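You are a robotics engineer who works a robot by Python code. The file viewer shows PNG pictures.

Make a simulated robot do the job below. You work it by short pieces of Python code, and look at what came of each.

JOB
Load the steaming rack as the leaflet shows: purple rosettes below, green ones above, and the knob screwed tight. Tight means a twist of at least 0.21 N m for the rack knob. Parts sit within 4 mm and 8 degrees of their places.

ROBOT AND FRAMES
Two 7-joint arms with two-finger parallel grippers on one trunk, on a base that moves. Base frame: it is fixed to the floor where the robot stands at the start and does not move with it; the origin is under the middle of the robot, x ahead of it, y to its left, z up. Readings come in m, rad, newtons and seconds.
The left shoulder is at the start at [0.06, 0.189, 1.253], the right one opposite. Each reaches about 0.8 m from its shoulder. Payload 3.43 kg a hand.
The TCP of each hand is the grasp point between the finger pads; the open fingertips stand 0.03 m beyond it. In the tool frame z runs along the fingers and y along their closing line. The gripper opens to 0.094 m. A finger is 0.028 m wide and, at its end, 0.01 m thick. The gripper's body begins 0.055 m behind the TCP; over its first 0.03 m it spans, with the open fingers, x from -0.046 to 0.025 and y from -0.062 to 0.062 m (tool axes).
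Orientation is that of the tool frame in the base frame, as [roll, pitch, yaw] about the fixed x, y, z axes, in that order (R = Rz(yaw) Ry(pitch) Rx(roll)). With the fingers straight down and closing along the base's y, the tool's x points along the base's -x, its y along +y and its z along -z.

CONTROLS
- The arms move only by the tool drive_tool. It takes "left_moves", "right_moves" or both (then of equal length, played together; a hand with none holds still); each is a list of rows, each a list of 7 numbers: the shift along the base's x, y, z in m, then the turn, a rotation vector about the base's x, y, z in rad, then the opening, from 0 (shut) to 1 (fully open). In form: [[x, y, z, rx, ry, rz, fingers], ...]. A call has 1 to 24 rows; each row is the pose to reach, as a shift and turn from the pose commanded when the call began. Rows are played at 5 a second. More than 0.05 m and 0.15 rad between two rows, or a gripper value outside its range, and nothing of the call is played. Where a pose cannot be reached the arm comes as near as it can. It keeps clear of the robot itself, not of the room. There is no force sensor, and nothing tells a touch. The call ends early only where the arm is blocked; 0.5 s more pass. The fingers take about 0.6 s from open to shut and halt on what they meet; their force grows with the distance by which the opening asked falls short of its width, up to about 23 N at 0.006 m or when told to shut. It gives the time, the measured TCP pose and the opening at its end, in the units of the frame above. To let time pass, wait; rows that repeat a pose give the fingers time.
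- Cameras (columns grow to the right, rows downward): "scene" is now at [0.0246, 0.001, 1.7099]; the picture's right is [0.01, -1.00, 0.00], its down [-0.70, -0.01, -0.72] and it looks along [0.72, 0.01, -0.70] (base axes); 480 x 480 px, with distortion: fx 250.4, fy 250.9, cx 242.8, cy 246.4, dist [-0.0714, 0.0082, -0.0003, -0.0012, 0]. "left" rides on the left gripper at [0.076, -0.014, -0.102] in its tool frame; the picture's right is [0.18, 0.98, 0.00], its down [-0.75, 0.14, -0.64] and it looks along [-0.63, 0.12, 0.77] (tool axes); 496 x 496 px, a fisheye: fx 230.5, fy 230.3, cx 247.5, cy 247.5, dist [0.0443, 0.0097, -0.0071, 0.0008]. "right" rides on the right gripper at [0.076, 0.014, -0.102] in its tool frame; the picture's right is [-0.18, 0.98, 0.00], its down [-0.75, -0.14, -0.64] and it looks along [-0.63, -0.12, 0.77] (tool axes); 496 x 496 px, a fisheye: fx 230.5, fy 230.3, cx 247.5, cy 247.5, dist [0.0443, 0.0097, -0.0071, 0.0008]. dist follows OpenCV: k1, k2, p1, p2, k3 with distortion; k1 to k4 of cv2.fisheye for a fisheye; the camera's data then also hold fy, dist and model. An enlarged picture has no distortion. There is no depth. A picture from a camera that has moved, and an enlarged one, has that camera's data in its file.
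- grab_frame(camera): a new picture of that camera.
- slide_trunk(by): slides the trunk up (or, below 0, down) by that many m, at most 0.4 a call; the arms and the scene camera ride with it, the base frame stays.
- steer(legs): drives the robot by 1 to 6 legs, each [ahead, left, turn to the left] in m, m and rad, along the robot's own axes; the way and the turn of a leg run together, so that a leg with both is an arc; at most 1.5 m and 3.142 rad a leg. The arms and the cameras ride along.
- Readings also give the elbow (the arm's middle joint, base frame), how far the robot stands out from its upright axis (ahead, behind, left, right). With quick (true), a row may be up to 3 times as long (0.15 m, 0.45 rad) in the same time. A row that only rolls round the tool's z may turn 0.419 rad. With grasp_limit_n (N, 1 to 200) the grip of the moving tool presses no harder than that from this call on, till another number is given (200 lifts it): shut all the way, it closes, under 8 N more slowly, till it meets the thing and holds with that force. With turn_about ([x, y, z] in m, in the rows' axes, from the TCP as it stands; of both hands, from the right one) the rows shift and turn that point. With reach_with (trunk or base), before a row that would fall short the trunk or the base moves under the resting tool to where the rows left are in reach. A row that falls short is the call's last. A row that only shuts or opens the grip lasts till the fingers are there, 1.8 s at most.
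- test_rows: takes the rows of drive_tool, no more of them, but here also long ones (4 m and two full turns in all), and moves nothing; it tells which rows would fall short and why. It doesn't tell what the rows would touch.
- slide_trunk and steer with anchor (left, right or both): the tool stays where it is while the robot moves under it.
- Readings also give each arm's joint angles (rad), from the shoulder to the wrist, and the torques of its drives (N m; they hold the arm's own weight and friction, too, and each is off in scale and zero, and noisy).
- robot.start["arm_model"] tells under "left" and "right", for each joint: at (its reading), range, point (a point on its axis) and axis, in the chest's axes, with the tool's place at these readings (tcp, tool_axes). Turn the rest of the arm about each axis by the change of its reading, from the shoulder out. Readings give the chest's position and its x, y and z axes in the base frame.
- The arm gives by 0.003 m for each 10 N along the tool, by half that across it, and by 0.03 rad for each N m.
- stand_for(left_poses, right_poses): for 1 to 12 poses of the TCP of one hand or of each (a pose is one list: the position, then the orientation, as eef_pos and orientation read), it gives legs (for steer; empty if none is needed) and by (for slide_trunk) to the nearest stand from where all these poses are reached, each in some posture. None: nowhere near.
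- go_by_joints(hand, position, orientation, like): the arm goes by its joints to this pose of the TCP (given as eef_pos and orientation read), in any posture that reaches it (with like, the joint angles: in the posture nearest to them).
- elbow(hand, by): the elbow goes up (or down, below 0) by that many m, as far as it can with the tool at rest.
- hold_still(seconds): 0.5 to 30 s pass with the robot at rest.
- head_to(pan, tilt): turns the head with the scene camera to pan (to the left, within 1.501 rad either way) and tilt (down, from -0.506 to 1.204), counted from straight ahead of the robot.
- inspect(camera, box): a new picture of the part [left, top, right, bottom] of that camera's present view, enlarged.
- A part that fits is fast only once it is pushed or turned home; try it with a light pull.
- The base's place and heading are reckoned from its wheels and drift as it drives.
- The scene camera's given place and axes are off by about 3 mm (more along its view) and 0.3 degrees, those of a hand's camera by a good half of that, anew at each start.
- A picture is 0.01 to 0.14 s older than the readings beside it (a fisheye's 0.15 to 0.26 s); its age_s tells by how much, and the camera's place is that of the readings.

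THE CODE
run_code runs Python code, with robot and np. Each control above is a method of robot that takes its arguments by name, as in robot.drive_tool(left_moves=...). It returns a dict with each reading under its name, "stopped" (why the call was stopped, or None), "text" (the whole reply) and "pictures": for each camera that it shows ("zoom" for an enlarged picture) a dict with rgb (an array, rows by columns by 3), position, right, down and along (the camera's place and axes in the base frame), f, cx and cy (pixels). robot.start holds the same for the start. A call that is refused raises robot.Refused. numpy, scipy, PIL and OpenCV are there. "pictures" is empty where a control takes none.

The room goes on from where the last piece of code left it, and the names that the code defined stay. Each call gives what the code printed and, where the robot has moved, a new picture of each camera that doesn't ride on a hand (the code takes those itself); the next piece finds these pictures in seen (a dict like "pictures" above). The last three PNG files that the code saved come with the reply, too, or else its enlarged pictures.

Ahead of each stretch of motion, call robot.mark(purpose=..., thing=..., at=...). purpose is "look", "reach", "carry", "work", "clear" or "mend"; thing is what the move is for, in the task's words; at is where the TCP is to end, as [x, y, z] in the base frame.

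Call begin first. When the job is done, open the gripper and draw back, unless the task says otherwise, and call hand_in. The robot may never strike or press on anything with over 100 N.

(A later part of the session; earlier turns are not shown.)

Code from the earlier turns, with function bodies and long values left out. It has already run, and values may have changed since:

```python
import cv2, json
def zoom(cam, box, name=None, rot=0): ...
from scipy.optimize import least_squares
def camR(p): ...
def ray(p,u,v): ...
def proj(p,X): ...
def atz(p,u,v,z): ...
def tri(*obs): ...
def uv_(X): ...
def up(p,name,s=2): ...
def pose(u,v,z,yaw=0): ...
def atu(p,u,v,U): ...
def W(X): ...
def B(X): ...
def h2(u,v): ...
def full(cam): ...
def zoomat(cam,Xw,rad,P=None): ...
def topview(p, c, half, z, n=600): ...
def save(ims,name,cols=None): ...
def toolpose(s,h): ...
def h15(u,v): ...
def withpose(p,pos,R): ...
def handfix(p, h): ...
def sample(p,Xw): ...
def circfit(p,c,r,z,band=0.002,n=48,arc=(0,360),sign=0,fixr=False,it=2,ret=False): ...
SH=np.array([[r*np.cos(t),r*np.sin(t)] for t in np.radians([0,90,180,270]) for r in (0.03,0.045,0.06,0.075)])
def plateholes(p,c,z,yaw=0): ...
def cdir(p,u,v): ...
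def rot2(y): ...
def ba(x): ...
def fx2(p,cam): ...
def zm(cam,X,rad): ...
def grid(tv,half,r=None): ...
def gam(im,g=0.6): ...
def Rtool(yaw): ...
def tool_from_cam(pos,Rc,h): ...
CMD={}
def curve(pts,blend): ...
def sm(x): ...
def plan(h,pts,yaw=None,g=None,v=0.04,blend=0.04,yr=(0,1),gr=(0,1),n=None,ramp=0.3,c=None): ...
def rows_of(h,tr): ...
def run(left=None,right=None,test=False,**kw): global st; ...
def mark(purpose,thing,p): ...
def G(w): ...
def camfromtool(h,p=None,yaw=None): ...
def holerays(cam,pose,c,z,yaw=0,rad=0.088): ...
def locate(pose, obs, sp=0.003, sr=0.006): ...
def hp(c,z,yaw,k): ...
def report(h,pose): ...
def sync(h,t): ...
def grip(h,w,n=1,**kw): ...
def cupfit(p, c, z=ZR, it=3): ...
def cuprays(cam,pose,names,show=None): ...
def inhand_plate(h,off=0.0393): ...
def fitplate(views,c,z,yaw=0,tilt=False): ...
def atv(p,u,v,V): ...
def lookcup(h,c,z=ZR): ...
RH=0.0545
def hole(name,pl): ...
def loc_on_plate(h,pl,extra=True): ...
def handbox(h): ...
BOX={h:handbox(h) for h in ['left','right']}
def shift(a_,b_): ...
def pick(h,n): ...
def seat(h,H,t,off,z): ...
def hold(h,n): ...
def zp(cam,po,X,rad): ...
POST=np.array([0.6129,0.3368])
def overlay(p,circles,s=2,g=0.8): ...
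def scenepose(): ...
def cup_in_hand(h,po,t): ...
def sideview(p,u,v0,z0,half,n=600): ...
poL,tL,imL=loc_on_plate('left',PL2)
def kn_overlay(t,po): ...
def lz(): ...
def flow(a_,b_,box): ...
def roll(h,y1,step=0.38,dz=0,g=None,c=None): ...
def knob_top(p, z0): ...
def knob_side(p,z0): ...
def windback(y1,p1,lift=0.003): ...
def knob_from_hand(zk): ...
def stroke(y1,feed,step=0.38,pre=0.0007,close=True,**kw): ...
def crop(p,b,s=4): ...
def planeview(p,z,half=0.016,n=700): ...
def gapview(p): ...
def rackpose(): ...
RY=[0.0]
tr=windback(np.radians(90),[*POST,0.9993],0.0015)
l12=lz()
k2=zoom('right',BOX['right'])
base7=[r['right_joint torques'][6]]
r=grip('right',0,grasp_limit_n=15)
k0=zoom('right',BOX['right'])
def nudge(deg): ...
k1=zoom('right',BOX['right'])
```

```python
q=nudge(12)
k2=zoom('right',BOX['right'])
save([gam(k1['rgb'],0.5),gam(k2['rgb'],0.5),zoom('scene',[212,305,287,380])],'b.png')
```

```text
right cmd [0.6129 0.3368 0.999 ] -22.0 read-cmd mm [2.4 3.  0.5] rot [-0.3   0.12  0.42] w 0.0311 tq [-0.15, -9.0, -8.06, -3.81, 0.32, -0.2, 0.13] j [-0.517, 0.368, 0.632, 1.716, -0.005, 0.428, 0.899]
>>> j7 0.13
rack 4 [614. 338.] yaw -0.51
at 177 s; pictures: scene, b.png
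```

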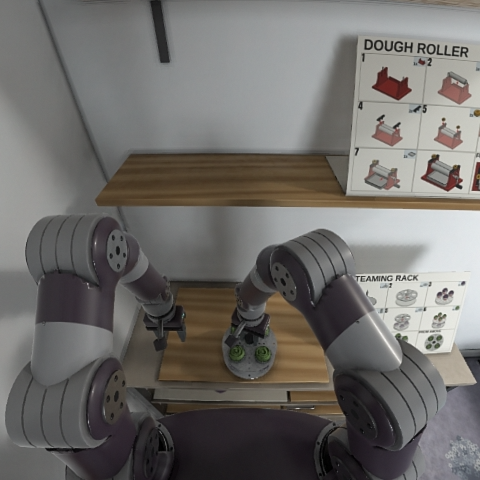

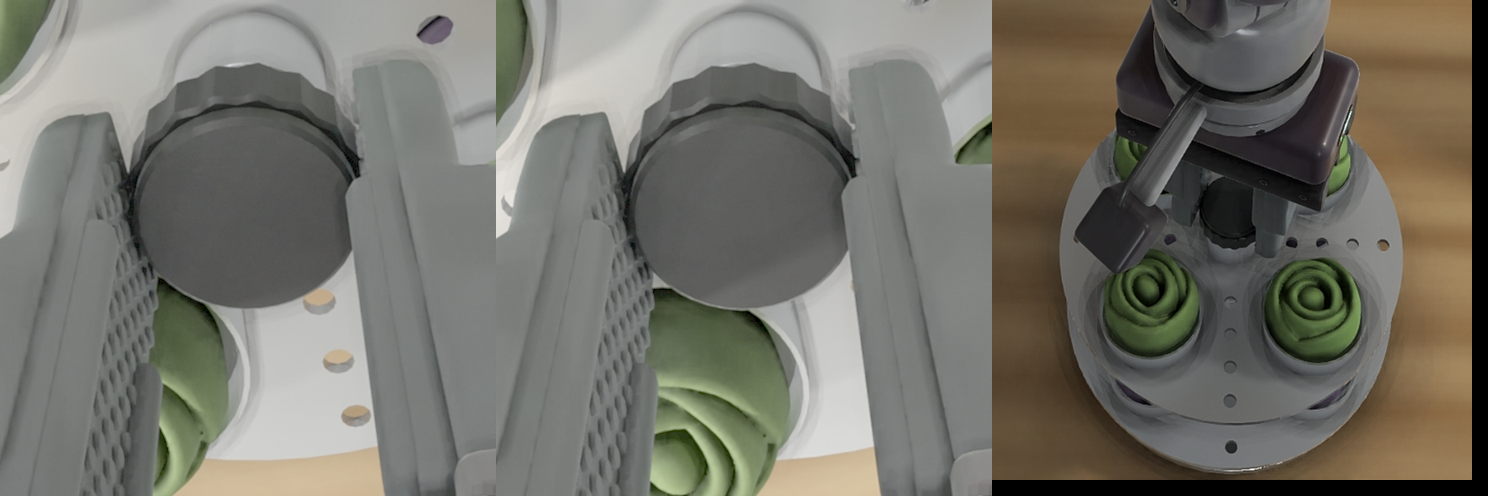

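```python
def rackyaw():
    poS=scenepose(); p=zp('scene',poS,[*POST,0.939],0.09)
    o=plateholes(p,POST,0.939,RY[0])
    if len(o)<3: print('few holes',len(o)); return None
    P=np.array([x[2] for x in o]); M=SH[[x[0] for x in o]]
    A,_=cv2.estimateAffinePartial2D(M*1000,P*1000,method=cv2.LMEDS); y=np.degrees(np.arctan2(A[1,0],A[0,0])); return y
for i in range(3):
    q=nudge(16); y=rackyaw()
    if q>0.30 or y is None or y<-2: break
k3=zoom('right',BOX['right'])
save([gam(k2['rgb'],0.5),gam(k3['rgb'],0.5),zoom('scene',[212,305,287,380])],'b.png')
```

```text
right cmd [0.6129 0.3368 0.999 ] -38.0 read-cmd mm [2.3 2.8 0.4] rot [-0.07  0.06  0.27] w 0.0311 tq [-0.54, -10.44, -8.62, -4.04, 0.36, -0.15, 0.22] j [-0.515, 0.368, 0.632, 1.717, -0.003, 0.428, 1.178]
>>> j7 0.22
rack 4 [613.9 337.7] yaw -1.10
right cmd [0.6129 0.3368 0.999 ] -54.0 read-cmd mm [2.2 2.9 0.4] rot [-0.11  0.25  0.57] w 0.0312 tq [-0.48, -9.34, -7.97, -3.79, 0.33, -0.16, 0.17] j [-0.515, 0.37, 0.63, 1.716, -0.002, 0.429, 1.452]
>>> j7 0.17
rack 6 [613.9 337.7] yaw -1.41
right cmd [0.6129 0.3368 0.999 ] -70.0 read-cmd mm [2.  3.  0.2] rot [0.25 0.31 0.07] w 0.0308 tq [-0.28, -10.96, -9.13, -4.71, 0.0, -0.71, 0.11] j [-0.511, 0.368, 0.632, 1.717, 0.012, 0.426, 1.723]
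>>> j7 0.11
rack 4 [614.1 337.7] yaw -1.66
at 179 s; pictures: scene, b.png
```

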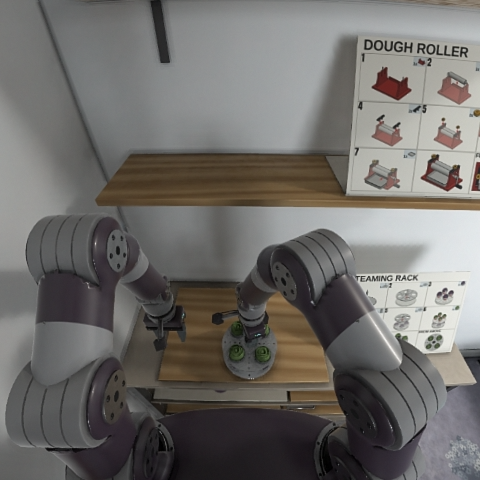

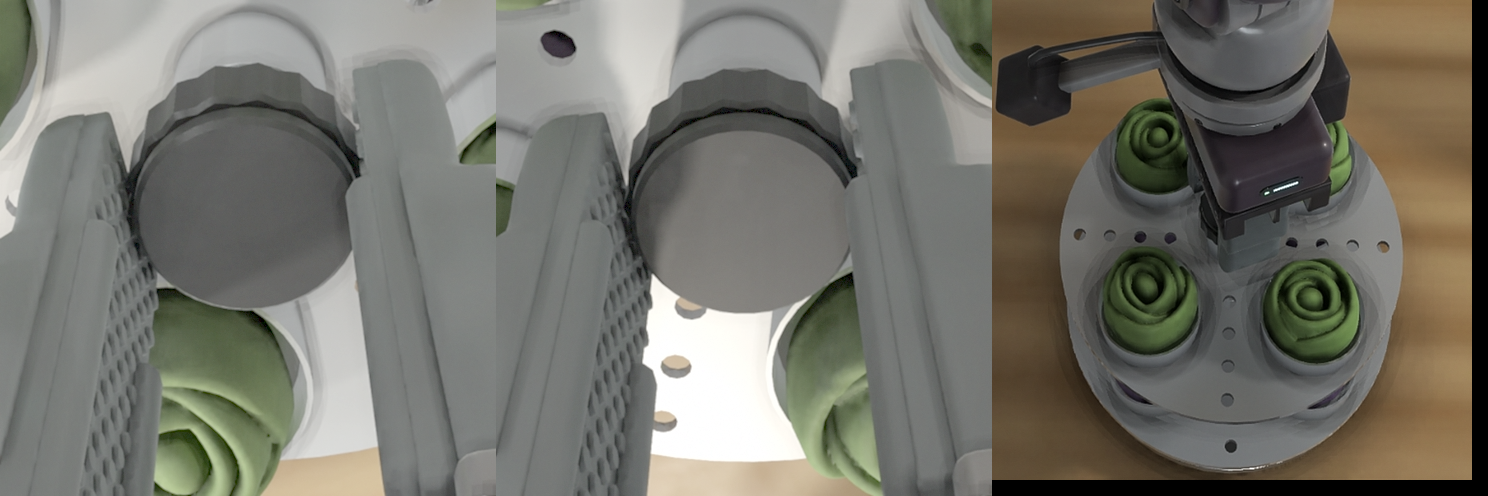

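```python
r=grip('right',0,grasp_limit_n=200)
k4=zoom('right',BOX['right'])
ks=[k4]
for i in range(2):
    q=nudge(12); ks.append(zoom('right',BOX['right'])); y=rackyaw()
    if q>0.33 or y is None or y<-6: break
save([gam(k['rgb'],0.5) for k in ks]+[zoom('scene',[212,305,287,380])],'b.png',2)
```

```text
right cmd [0.6129 0.3368 0.999 ] -70.0 read-cmd mm [2.  3.  0.2] rot [ 0.25  0.31 -0.05] w 0.0303 tq [-0.68, -10.37, -8.98, -3.82, 0.0, -0.12, 0.06] j [-0.513, 0.368, 0.632, 1.717, 0.012, 0.426, 1.724]
right cmd [0.6129 0.3368 0.999 ] -82.0 read-cmd mm [1.9 3.1 0.2] rot [0.01 0.33 0.61] w 0.0302 tq [-0.49, -10.56, -8.7, -4.1, 0.19, -0.49, 0.23] j [-0.513, 0.368, 0.632, 1.717, 0.005, 0.426, 1.93]
>>> j7 0.23
rack 4 [614.1 337.7] yaw -1.95
right cmd [0.6129 0.3368 0.999 ] -94.0 read-cmd mm [2.  3.2 0.2] rot [0.01 0.21 0.29] w 0.0302 tq [-0.38, -10.52, -8.81, -3.94, 0.32, -0.17, 0.23] j [-0.515, 0.368, 0.63, 1.719, 0.005, 0.426, 2.145]
>>> j7 0.23
rack 2 [614.  337.8] yaw -2.32
few holes 1
at 181 s; pictures: scene, b.png
```

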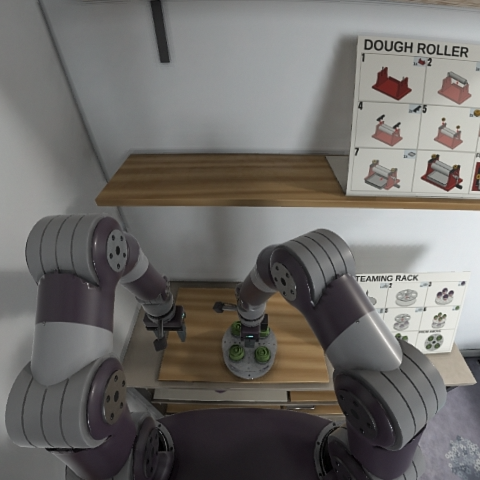

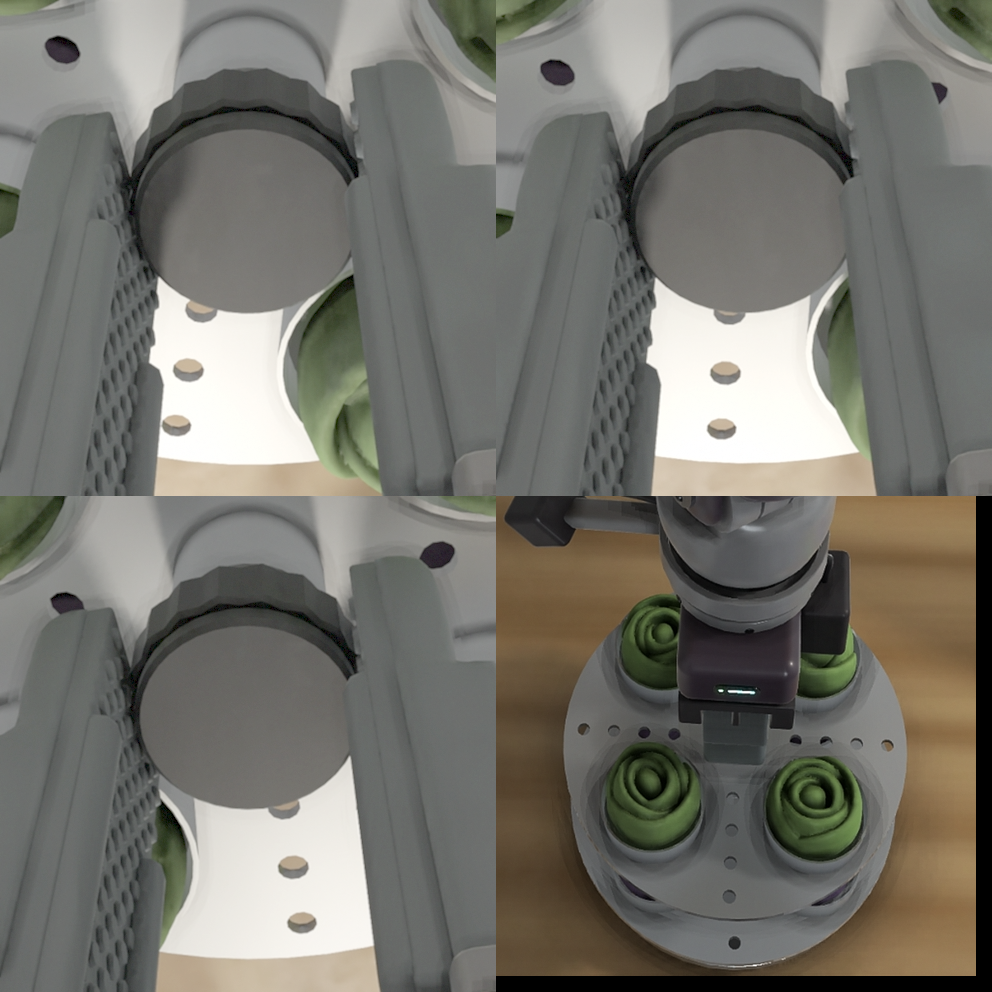

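```python
RY[0]=np.radians(-2.5)
ks=[ks[-1]]
for i in range(2):
    q=nudge(18); ks.append(zoom('right',BOX['right'])); y=rackyaw(); print(y)
    if y is not None: RY[0]=np.radians(y)
    if q>0.33 or y is None or y<-6: break
save([gam(k['rgb'],0.5) for k in ks]+[zoom('scene',[212,305,287,380])],'b.png',2)
```

```text
right cmd [0.6129 0.3368 0.999 ] -112.0 read-cmd mm [2.  3.3 0.2] rot [0.06 0.14 0.41] w 0.0302 tq [0.16, -11.22, -9.27, -4.54, 0.08, -0.76, 0.25] j [-0.515, 0.37, 0.63, 1.717, 0.002, 0.426, 2.463]
>>> j7 0.25
rack 6 [614.  337.6] yaw -2.91
-2.898525891876597
right cmd [0.6129 0.3368 0.999 ] -130.0 read-cmd mm [2.2 3.3 0.1] rot [-0.    0.27  0.53] w 0.0301 tq [0.4, -10.19, -8.47, -3.64, 0.22, 0.01, 0.27] j [-0.513, 0.37, 0.63, 1.719, 0.005, 0.426, 2.77]
>>> j7 0.27
rack 5 [614.  337.6] yaw -3.41
-3.4084174274334265
at 182 s; pictures: scene, b.png
```

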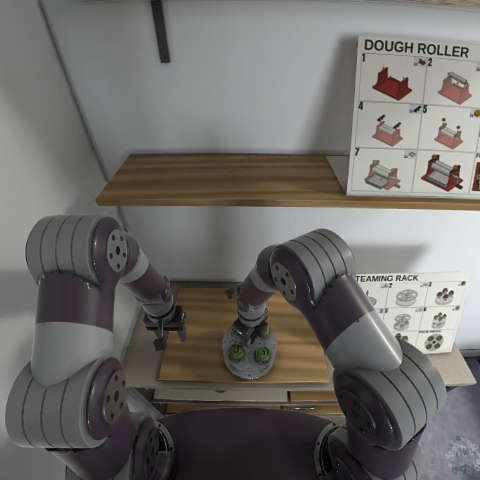

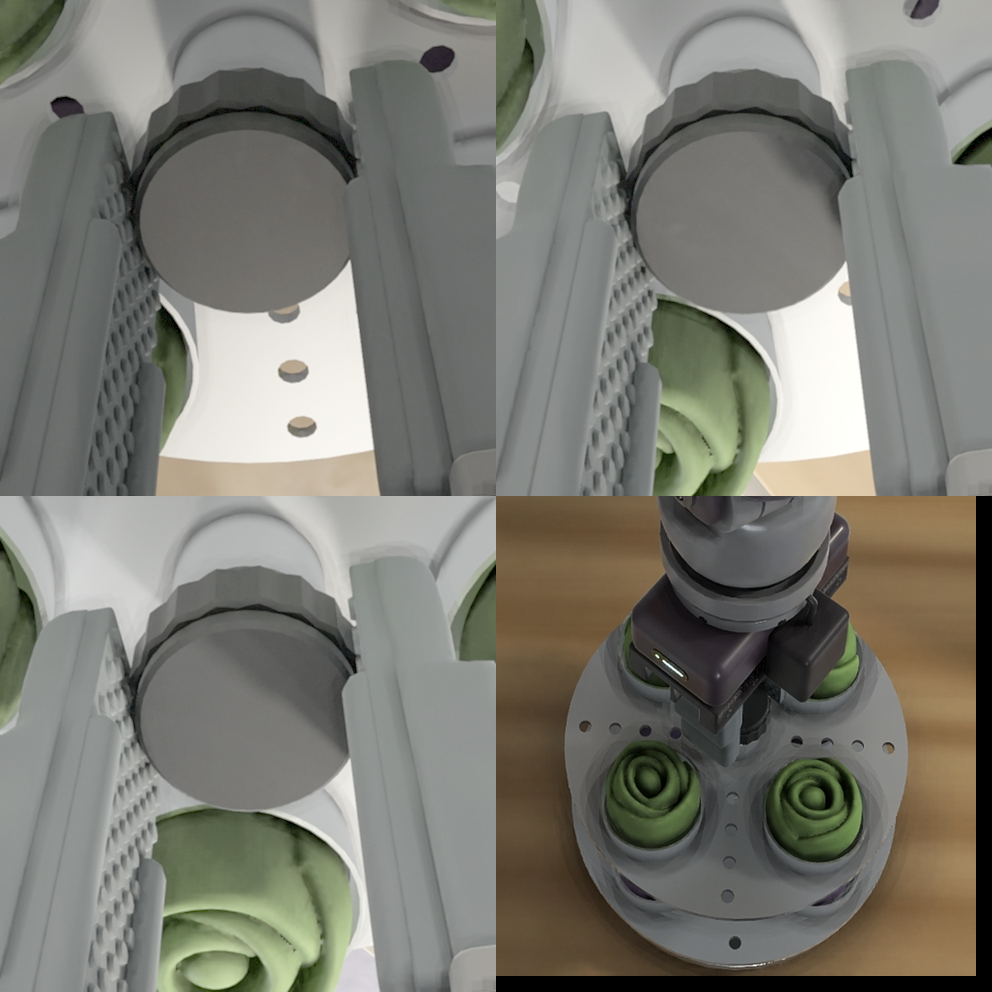

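```python
poS=scenepose(); ims=[]
for cam,po in [('scene',poS),('left',poL)]:
    for z in [0.939,0.8778]:
        p=zp(cam,po,[*POST,z],0.09); tv=topview(p,POST,0.1,z,700).copy()
        for m in SH:
            cv2.drawMarker(tv,(int(round(349.5-m[1]*3495)),int(round(349.5-m[0]*3495))),(255,0,0),cv2.MARKER_CROSS,9,1)
        ims.append(grid(tv,0.1,0.0844))
save(ims,'a.png',2)
```

```text
at 182 s; pictures: a.png
```

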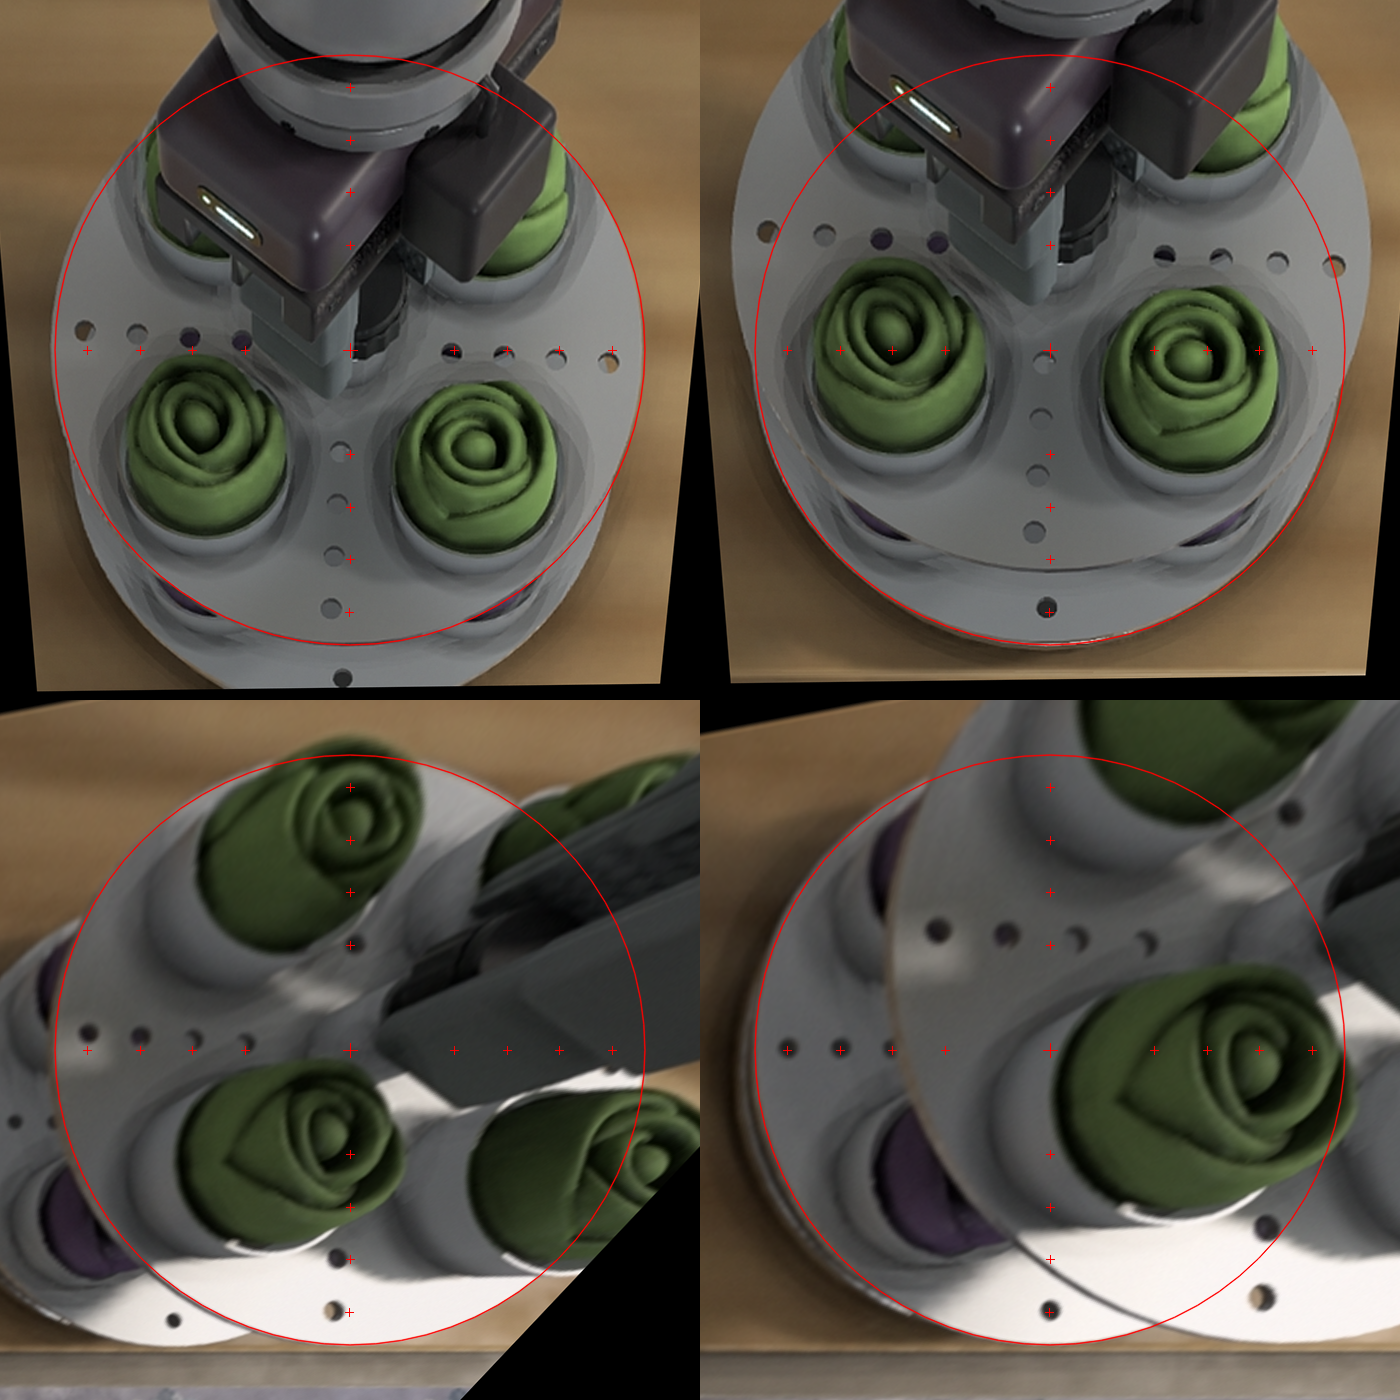

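```python
mark('mend','upper rack plate',CMD['right']['p'])
k0=zoom('right',BOX['right'])
r=run(right=roll('right',np.radians(0),0.17))
RY[0]=np.radians(-1.5); rackpose(); print(rackyaw())
k1=zoom('right',BOX['right'])
save([gam(k0['rgb'],0.5),gam(k1['rgb'],0.5),zoom('scene',[212,305,287,380])],'b.png')
```

```text
right cmd [0.6129 0.3368 0.999 ] 0.0 read-cmd mm [-0.4  3.3  0.9] rot [-0.21  0.34  0.02] w 0.0301 tq [0.2, -10.59, -9.1, -5.06, -0.08, -0.67, -0.07] j [-0.517, 0.372, 0.628, 1.716, -0.005, 0.433, 0.522]
rack 6 [613.9 337.8] yaw -1.81
-1.8083085581740301
at 185 s; pictures: scene, b.png
```

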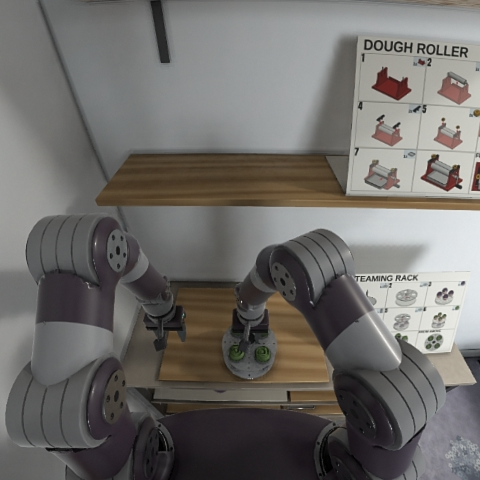

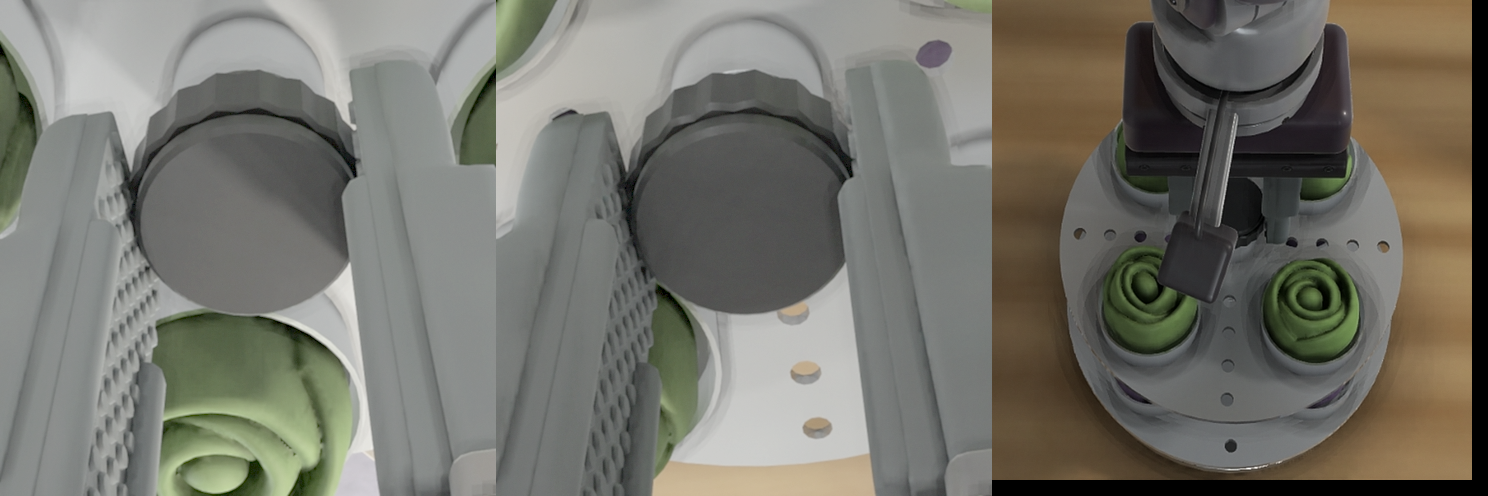

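```python
r=grip('right',0.038)
def onring(deg): return POST+RH*np.array([np.cos(np.radians(deg)),np.sin(np.radians(deg))])
H0=onring(225-1.8)
mark('mend','upper rack plate',[*H0,0.974])
trr=plan('right',[[*POST,1.025],[*H0,1.025],[*H0,0.974]],blend=[0.014,0.02],yaw=np.radians(45),yr=(0.15,0.62),g=G(0.064),gr=(0.18,0.5),v=0.025,ramp=0.15)
print(np.array([np.r_[x[0],np.degrees(x[1]),x[2]*0.094] for x in trr]))
run(right=trr,test=True)
run(right=trr+[trr[-1]])
po=camfromtool('right'); p=zp('right',po,[*H0,0.9555],0.04)
c=circfit(p,H0,0.0246,0.9555,band=0.003,arc=(225-70,225+70),fixr=True,it=3,sign=1); print((c[0]-H0)*1000,c[2])
save([grid(topview(p,H0,0.04,0.9555,496),0.04,0.0246),full('right')],'a.png')
```

```text
right cmd [0.6129 0.3368 0.999 ] 0.0 read-cmd mm [1.5 3.7 0.9] rot [0.09 0.29 0.25] w 0.0381 tq [0.05, -10.23, -8.07, -3.2, 0.02, 0.02, 0.05] j [-0.513, 0.37, 0.628, 1.717, 0.01, 0.429, 0.501]
[[ 0.6129  0.3368  1.0021  0.      0.038 ]
 [ 0.6129  0.3368  1.0098  0.      0.038 ]
 [ 0.6116  0.3356  1.0192  2.2021  0.038 ]
 [ 0.6059  0.3303  1.0246 10.0355  0.0441]
 [ 0.5989  0.3236  1.025  17.869   0.0507]
 [ 0.5918  0.317   1.025  25.7024  0.0574]
 [ 0.5847  0.3103  1.0248 33.5359  0.064 ]
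 [ 0.5781  0.3042  1.0215 41.3693  0.064 ]
 [ 0.5741  0.3004  1.0138 45.      0.064 ]
 [ 0.5732  0.2995  1.0042 45.      0.064 ]
 [ 0.5732  0.2995  0.9945 45.      0.064 ]
 [ 0.5732  0.2995  0.9848 45.      0.064 ]
 [ 0.5732  0.2995  0.9771 45.      0.064 ]
 [ 0.5732  0.2995  0.974  45.      0.064 ]]
14 rows; every row is in reach
right cmd [0.5732 0.2995 0.974 ] 45.0 read-cmd mm [2.1 1.7 0.6] rot [-0.06  0.1   0.13] w 0.0637 tq [-0.42, -8.78, -7.6, -2.45, -0.06, 0.0, 0.02] j [-0.471, 0.298, 0.742, 1.861, 0.003, 0.241, -0.318]
[-1.5628  0.705 ] 0.7291666666666666
at 189 s; pictures: scene, a.png
```

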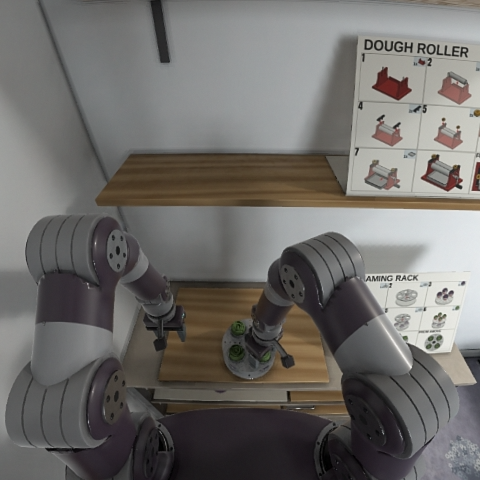

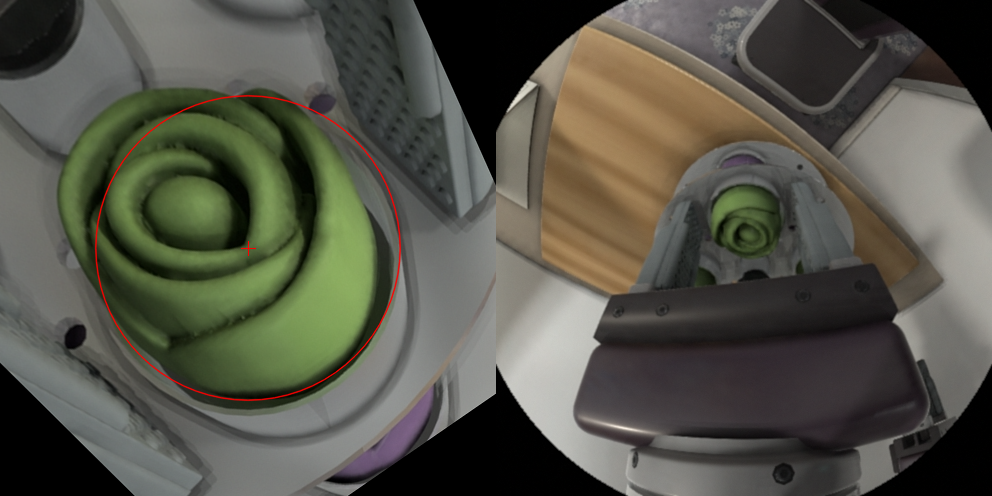

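```python
def yaw_from(cam,po,z,guess):
    p=zp(cam,po,[*POST,z],0.09); o=plateholes(p,POST,z,np.radians(guess))
    if len(o)<2: print(cam,'few',len(o)); return None
    P=np.array([x[2] for x in o]); M=SH[[x[0] for x in o]]
    f=lambda x: np.r_[((M@rot2(x[2]).T+POST+x[:2])-P).ravel()/0.0002,x[:2]/0.001]
    s=least_squares(f,[0,0,np.radians(guess)],loss='soft_l1',x_scale=1e-3); print(cam,'z',z,len(o),'holes, centre mm',np.round(s.x[:2]*1000,1),'yaw %.2f'%np.degrees(s.x[2])); return np.degrees(s.x[2])
r=grip('right',0,grasp_limit_n=6)
z0=CMD['right']['p'][2]
run(right=[(np.r_[onring(225-1.8+d),z0],np.radians(45+d),0.0) for d in (0.8,2.0,3.2,4.0,4.0)])
for g in (1.5,3): yaw_from('left',poL,0.939,g); yaw_from('scene',scenepose(),0.939,g)
yaw_from('left',poL,0.8778,0)
ims=[]
for cam,po in [('scene',scenepose()),('left',poL)]:
    p=zp(cam,po,[*POST,0.939],0.09); tv=topview(p,POST,0.1,0.939,700).copy()
    for m in SH: cv2.drawMarker(tv,(int(round(349.5-m[1]*3495)),int(round(349.5-m[0]*3495))),(255,0,0),cv2.MARKER_CROSS,9,1)
    ims.append(tv)
save(ims,'a.png')
```

```text
right cmd [0.5732 0.2995 0.974 ] 45.0 read-cmd mm [2.  1.5 0.8] rot [-0.11  0.06  0.13] w 0.0485 tq [0.32, -7.71, -7.06, -2.49, -0.09, 0.05, 0.02] j [-0.469, 0.298, 0.74, 1.862, 0.0, 0.243, -0.314]
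right cmd [0.5759 0.2968 0.974 ] 49.0 read-cmd mm [1.6 3.2 0.5] rot [ 0.01  0.27 -0.15] w 0.0485 tq [0.72, -7.79, -6.86, -2.62, -0.27, -0.02, 0.03] j [-0.459, 0.302, 0.738, 1.857, 0.01, 0.244, -0.403]
left z 0.939 4 holes, centre mm [ 0.7 -1. ] yaw -1.16
scene z 0.939 3 holes, centre mm [0.8 1. ] yaw -1.15
left z 0.939 4 holes, centre mm [ 0.6 -1. ] yaw -1.17
scene few 0
left z 0.8778 4 holes, centre mm [ 0.6 -0.4] yaw 0.21
at 192 s; pictures: scene, a.png
```

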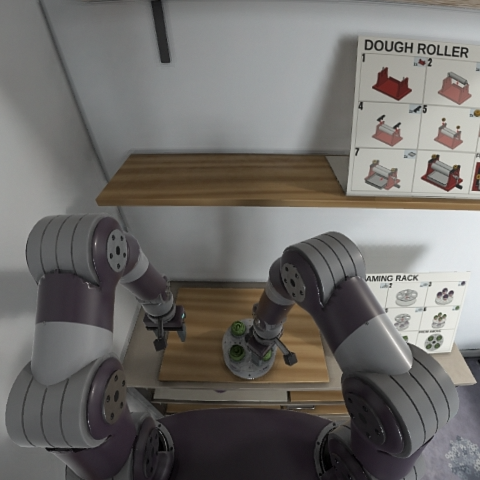

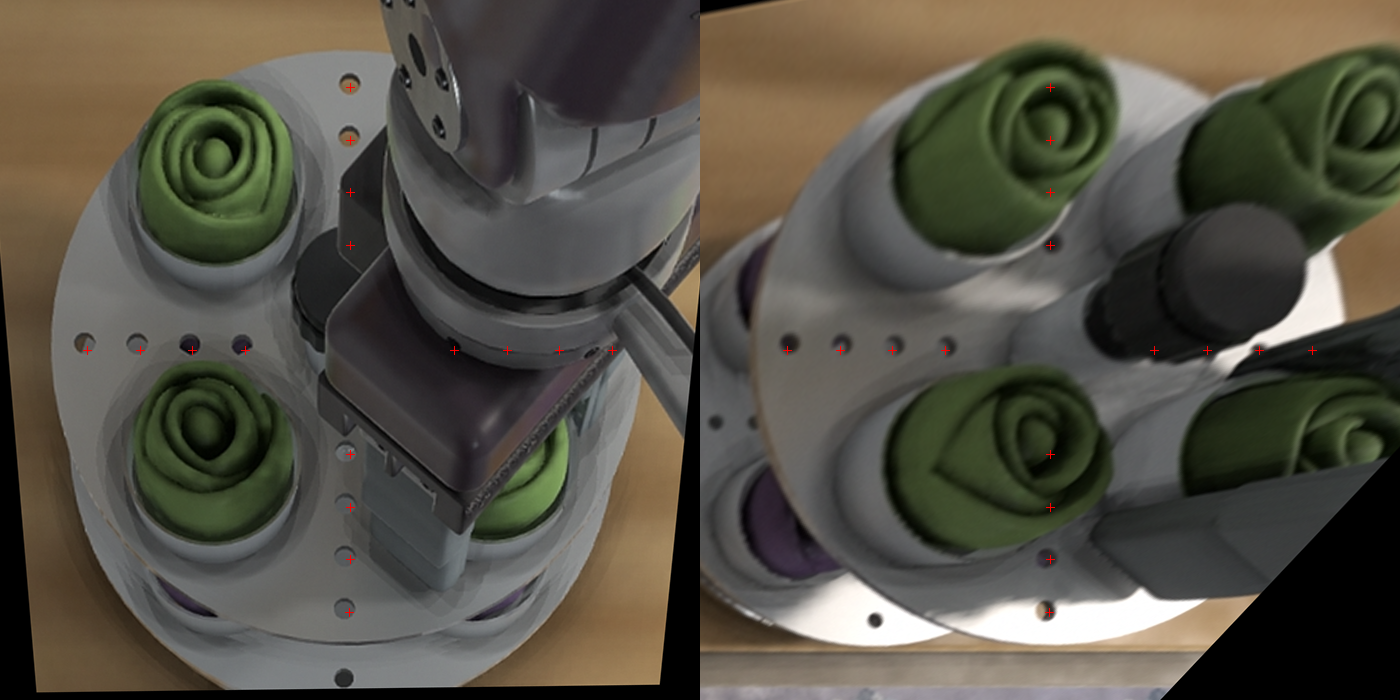

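```python
b0=zoom('right',BOX['right'])
run(right=[(np.r_[onring(225-1.8+d),z0],np.radians(45+d),0.0) for d in (4.8,6.0,7.2,8.0,8.0)])
b1=zoom('right',BOX['right']); print(shift(b0,b1))
yaw_from('left',poL,0.939,2.5); yaw_from('scene',scenepose(),0.939,2.5); yaw_from('left',poL,0.8778,0)
def yawviews():
    ims=[]
    for cam,po in [('scene',scenepose()),('left',poL)]:
        p=zp(cam,po,[*POST,0.939],0.09); tv=topview(p,POST,0.1,0.939,700).copy()
        for m in SH: cv2.drawMarker(tv,(int(round(349.5-m[1]*3495)),int(round(349.5-m[0]*3495))),(255,0,0),cv2.MARKER_CROSS,9,1)
        ims.append(tv)
    return ims
save(yawviews(),'a.png'); save([b0,b1],'b.png')
```

```text
right cmd [0.5788 0.2943 0.974 ] 53.0 read-cmd mm [0.7 4.2 0.4] rot [0.15 0.29 0.2 ] w 0.0485 tq [0.86, -8.5, -7.25, -3.09, -0.3, -0.41, 0.05] j [-0.445, 0.307, 0.735, 1.85, 0.017, 0.251, -0.497]
(0, 0, 0.99)
left z 0.939 2 holes, centre mm [ 0. -1.] yaw 1.56
scene z 0.939 3 holes, centre mm [1.2 0.7] yaw 3.10
left z 0.8778 4 holes, centre mm [ 0.9 -0.2] yaw 0.34
at 193 s; pictures: scene, a.png, b.png
```

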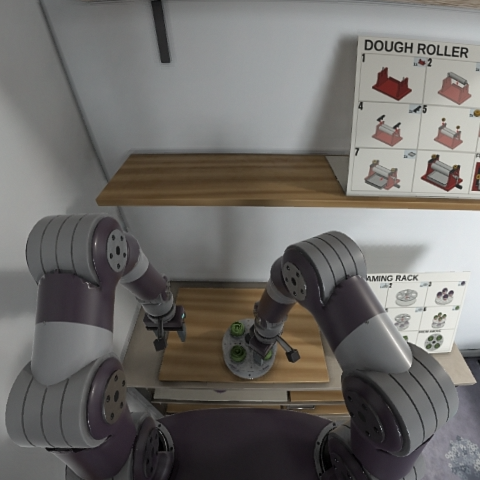

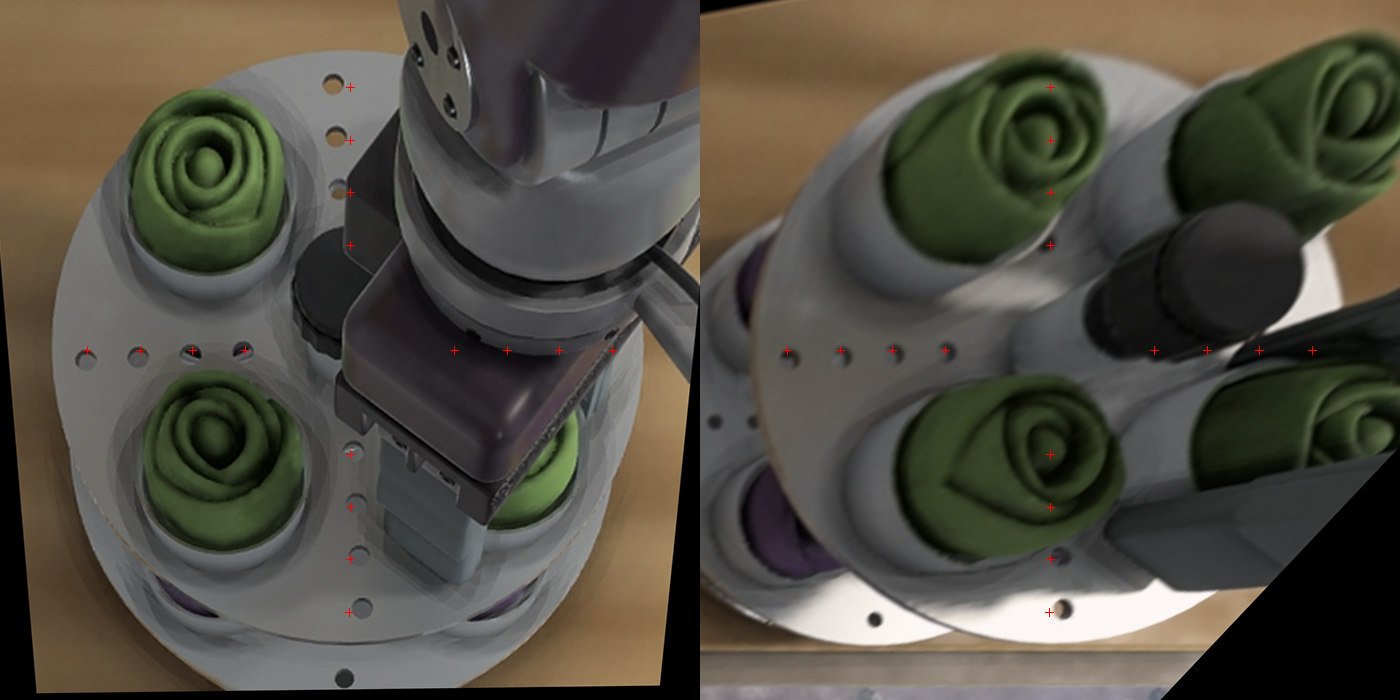

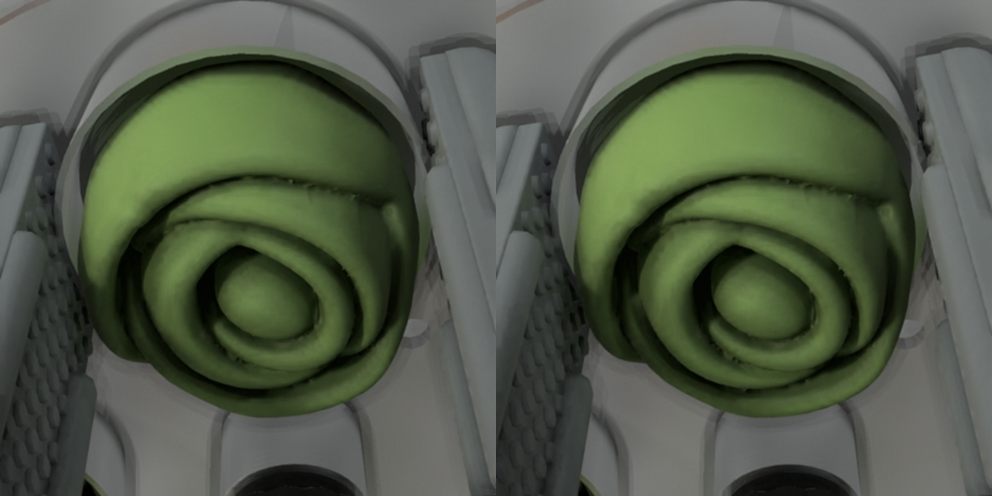

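```python
run(right=[(np.r_[onring(225-1.8+d),z0],np.radians(45+d),0.0) for d in (6.6,5.2)])
r=grip('right',0.062)
Hc=CMD['right']['p'][:2].copy()
mark('reach','knob',[*POST,0.999])
trr=plan('right',[[*Hc,1.027],[*POST,1.027],[*POST,0.999]],blend=[0.018,0.012],yaw=np.radians(90),yr=(0.35,0.8),g=G(0.04),gr=(0.42,0.72),v=0.022,ramp=0.15)
print(np.array([np.r_[x[0],np.degrees(x[1]),x[2]*0.094] for x in trr]))
run(right=trr+[trr[-1]])
yaw_from('left',poL,0.939,2.8); yaw_from('scene',scenepose(),0.939,2.8)
po=camfromtool('right'); p=zp('right',po,[*POST,0.978],0.024)
save([gam(grid(topview(p,POST,0.022,0.9786,496),0.022,0.0142)),gam(zoom('right',BOX['right'])['rgb']),zoom('scene',[212,305,287,380])],'b.png')
```

```text
right cmd [0.5767 0.296  0.974 ] 50.2 read-cmd mm [2.4 2.7 0.1] rot [ 0.07 -0.1   0.14] w 0.0485 tq [-0.38, -8.35, -6.65, -2.01, 0.09, 0.01, 0.02] j [-0.454, 0.302, 0.738, 1.857, 0.003, 0.243, -0.431]
right cmd [0.5767 0.296  0.974 ] 50.2 read-cmd mm [ 0.3  3.1 -0.2] rot [0.02 0.03 0.14] w 0.0626 tq [-0.14, -8.56, -7.47, -2.41, -0.04, 0.02, 0.0] j [-0.456, 0.304, 0.74, 1.857, 0.005, 0.241, -0.428]
[[ 0.5767  0.296   0.9777 50.2     0.062 ]
 [ 0.5767  0.296   0.9869 50.2     0.062 ]
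 [ 0.5767  0.296   0.9978 50.2     0.062 ]
 [ 0.5767  0.296   1.0088 50.2     0.062 ]
 [ 0.5782  0.2977  1.0194 51.8008  0.062 ]
 [ 0.5837  0.3039  1.026  59.5936  0.0593]
 [ 0.5909  0.312   1.027  67.3864  0.0529]
 [ 0.5982  0.3202  1.027  75.1792  0.0464]
 [ 0.6054  0.3284  1.027  82.9719  0.04  ]
 [ 0.6117  0.3355  1.0225 90.      0.04  ]
 [ 0.6129  0.3368  1.0118 90.      0.04  ]
 [ 0.6129  0.3368  1.0027 90.      0.04  ]
 [ 0.6129  0.3368  0.999  90.      0.04  ]]
right cmd [0.6129 0.3368 0.999 ] 90.0 read-cmd mm [2.6 1.8 0.7] rot [-0.23 -0.21 -0.01] w 0.0419 tq [-0.18, -10.2, -8.27, -3.34, -0.06, -0.04, 0.02] j [-0.518, 0.368, 0.627, 1.724, -0.014, 0.419, -1.038]
left z 0.939 4 holes, centre mm [ 0.1 -0.7] yaw 2.99
scene z 0.939 6 holes, centre mm [1.  0.7] yaw 3.29
at 198 s; pictures: scene, b.png
```

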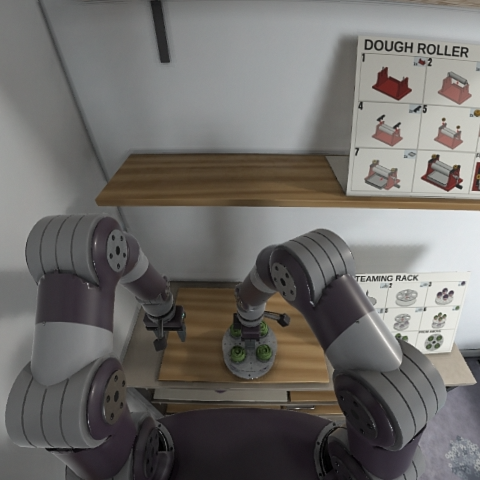

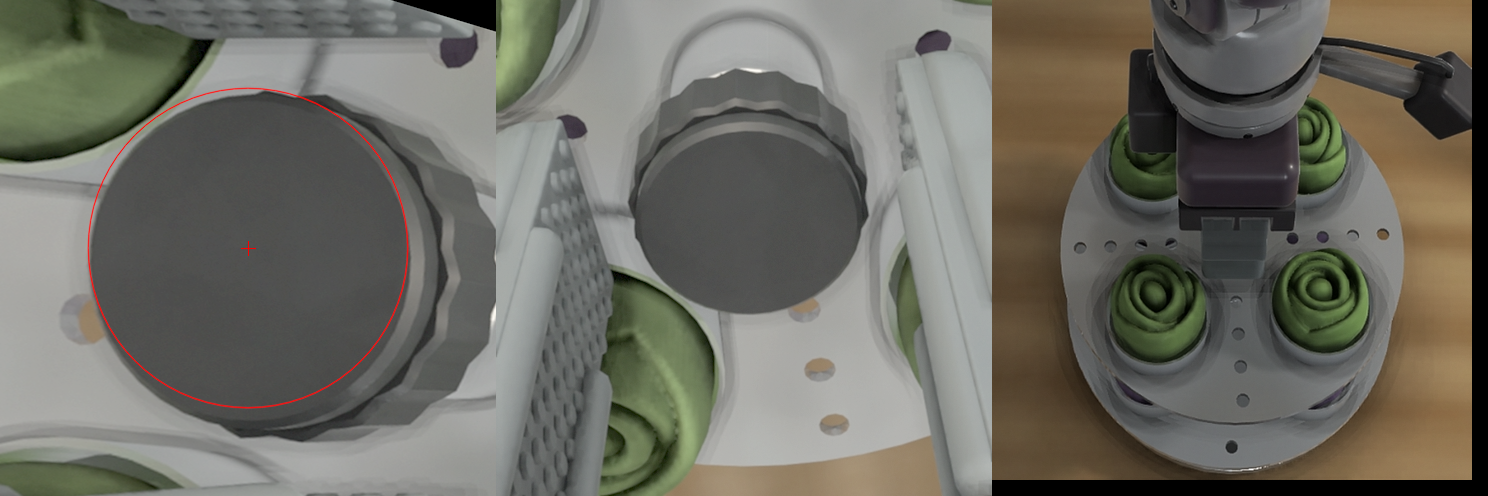

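```python
mark('work','knob',[*POST,0.999])
AX=POST+np.array([-0.0006,0])
r=run(right=[(np.r_[AX,0.9988],CMD['right']['yaw'],0.0)],grasp_limit_n=200)
k0=zoom('right',BOX['right'])
r=run(right=roll('right',np.radians(-60),0.17)); print('>>> j7',r['right_joint torques'][6])
k1=zoom('right',BOX['right'])
yaw_from('left',poL,0.939,0.8); yaw_from('scene',scenepose(),0.939,0.8); yaw_from('left',poL,0.8778,0)
save([gam(k0['rgb'],0.5),gam(k1['rgb'],0.5),zoom('scene',[212,305,287,380])],'b.png')
```

```text
right cmd [0.6123 0.3368 0.9988] 90.0 read-cmd mm [2.9 1.7 0.9] rot [-0.34 -0.26  0.28] w 0.0301 tq [0.38, -9.19, -7.16, -2.82, -0.21, -0.02, 0.0] j [-0.518, 0.368, 0.627, 1.724, -0.014, 0.421, -1.04]
right cmd [0.6123 0.3368 0.9988] -60.0 read-cmd mm [1.9 3.5 0.1] rot [-0.08  0.26  0.49] w 0.0301 tq [-0.28, -10.55, -8.45, -3.56, 0.47, -0.19, 0.36] j [-0.515, 0.37, 0.628, 1.717, 0.002, 0.429, 1.553]
>>> j7 0.36
left few 1
scene z 0.939 8 holes, centre mm [1.1 0.7] yaw 1.11
left z 0.8778 4 holes, centre mm [0.6 0.3] yaw 0.07
at 202 s; pictures: scene, b.png
```

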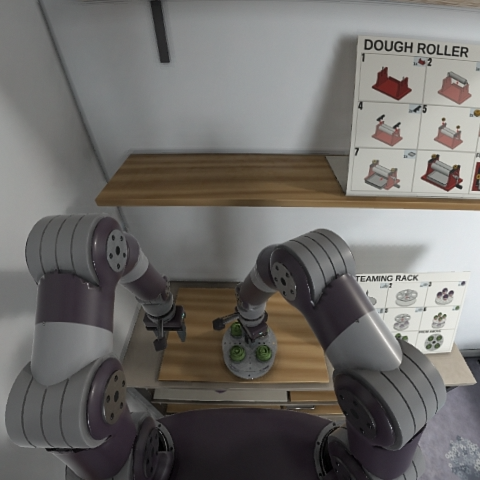

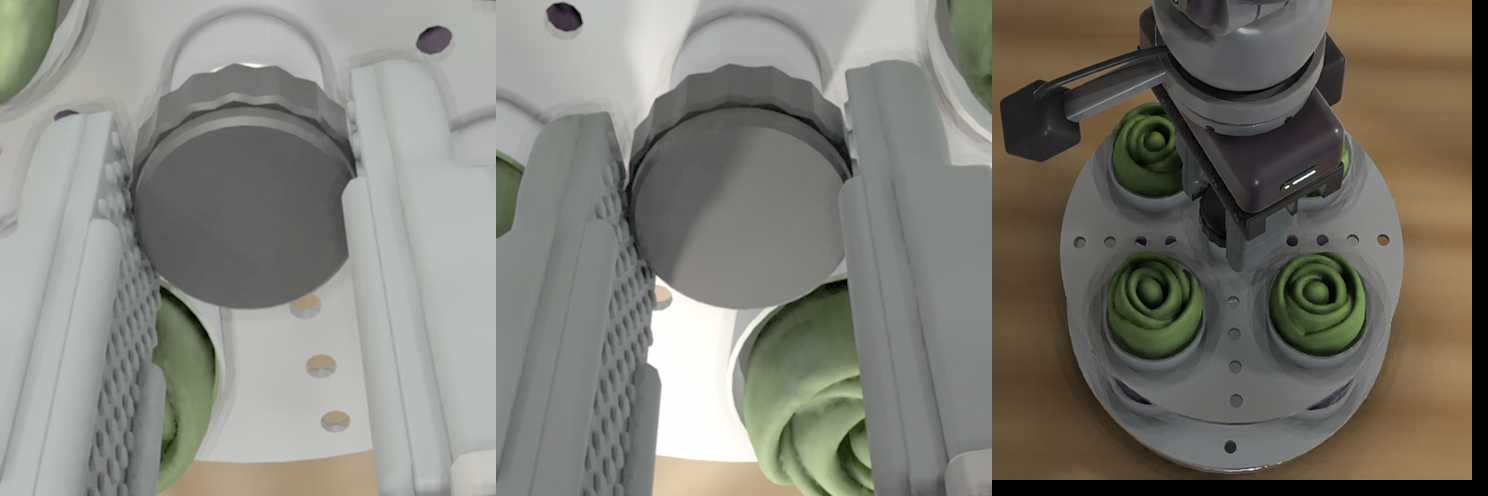

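```python
RY[0]=np.radians(0.5)
q=nudge(18)
k2=zoom('right',BOX['right'])
yaw_from('left',poL,0.939,0.4); yaw_from('scene',scenepose(),0.939,0.4); yaw_from('left',poL,0.8778,0)
save([gam(k1['rgb'],0.5),gam(k2['rgb'],0.5),zoom('scene',[212,305,287,380])],'b.png')
```

```text
right cmd [0.6123 0.3368 0.9988] -78.0 read-cmd mm [1.7 3.5 0.1] rot [-0.09  0.13  0.56] w 0.0306 tq [-0.41, -10.31, -8.96, -4.0, 0.58, -0.26, 0.33] j [-0.513, 0.368, 0.63, 1.719, 0.003, 0.426, 1.866]
>>> j7 0.33
rack 9 [614.  337.5] yaw 0.36
left z 0.939 3 holes, centre mm [0.3 0.2] yaw 0.45
scene z 0.939 10 holes, centre mm [1.2 0.8] yaw 0.40
left z 0.8778 4 holes, centre mm [0.6 0.3] yaw -0.05
at 203 s; pictures: scene, b.png
```

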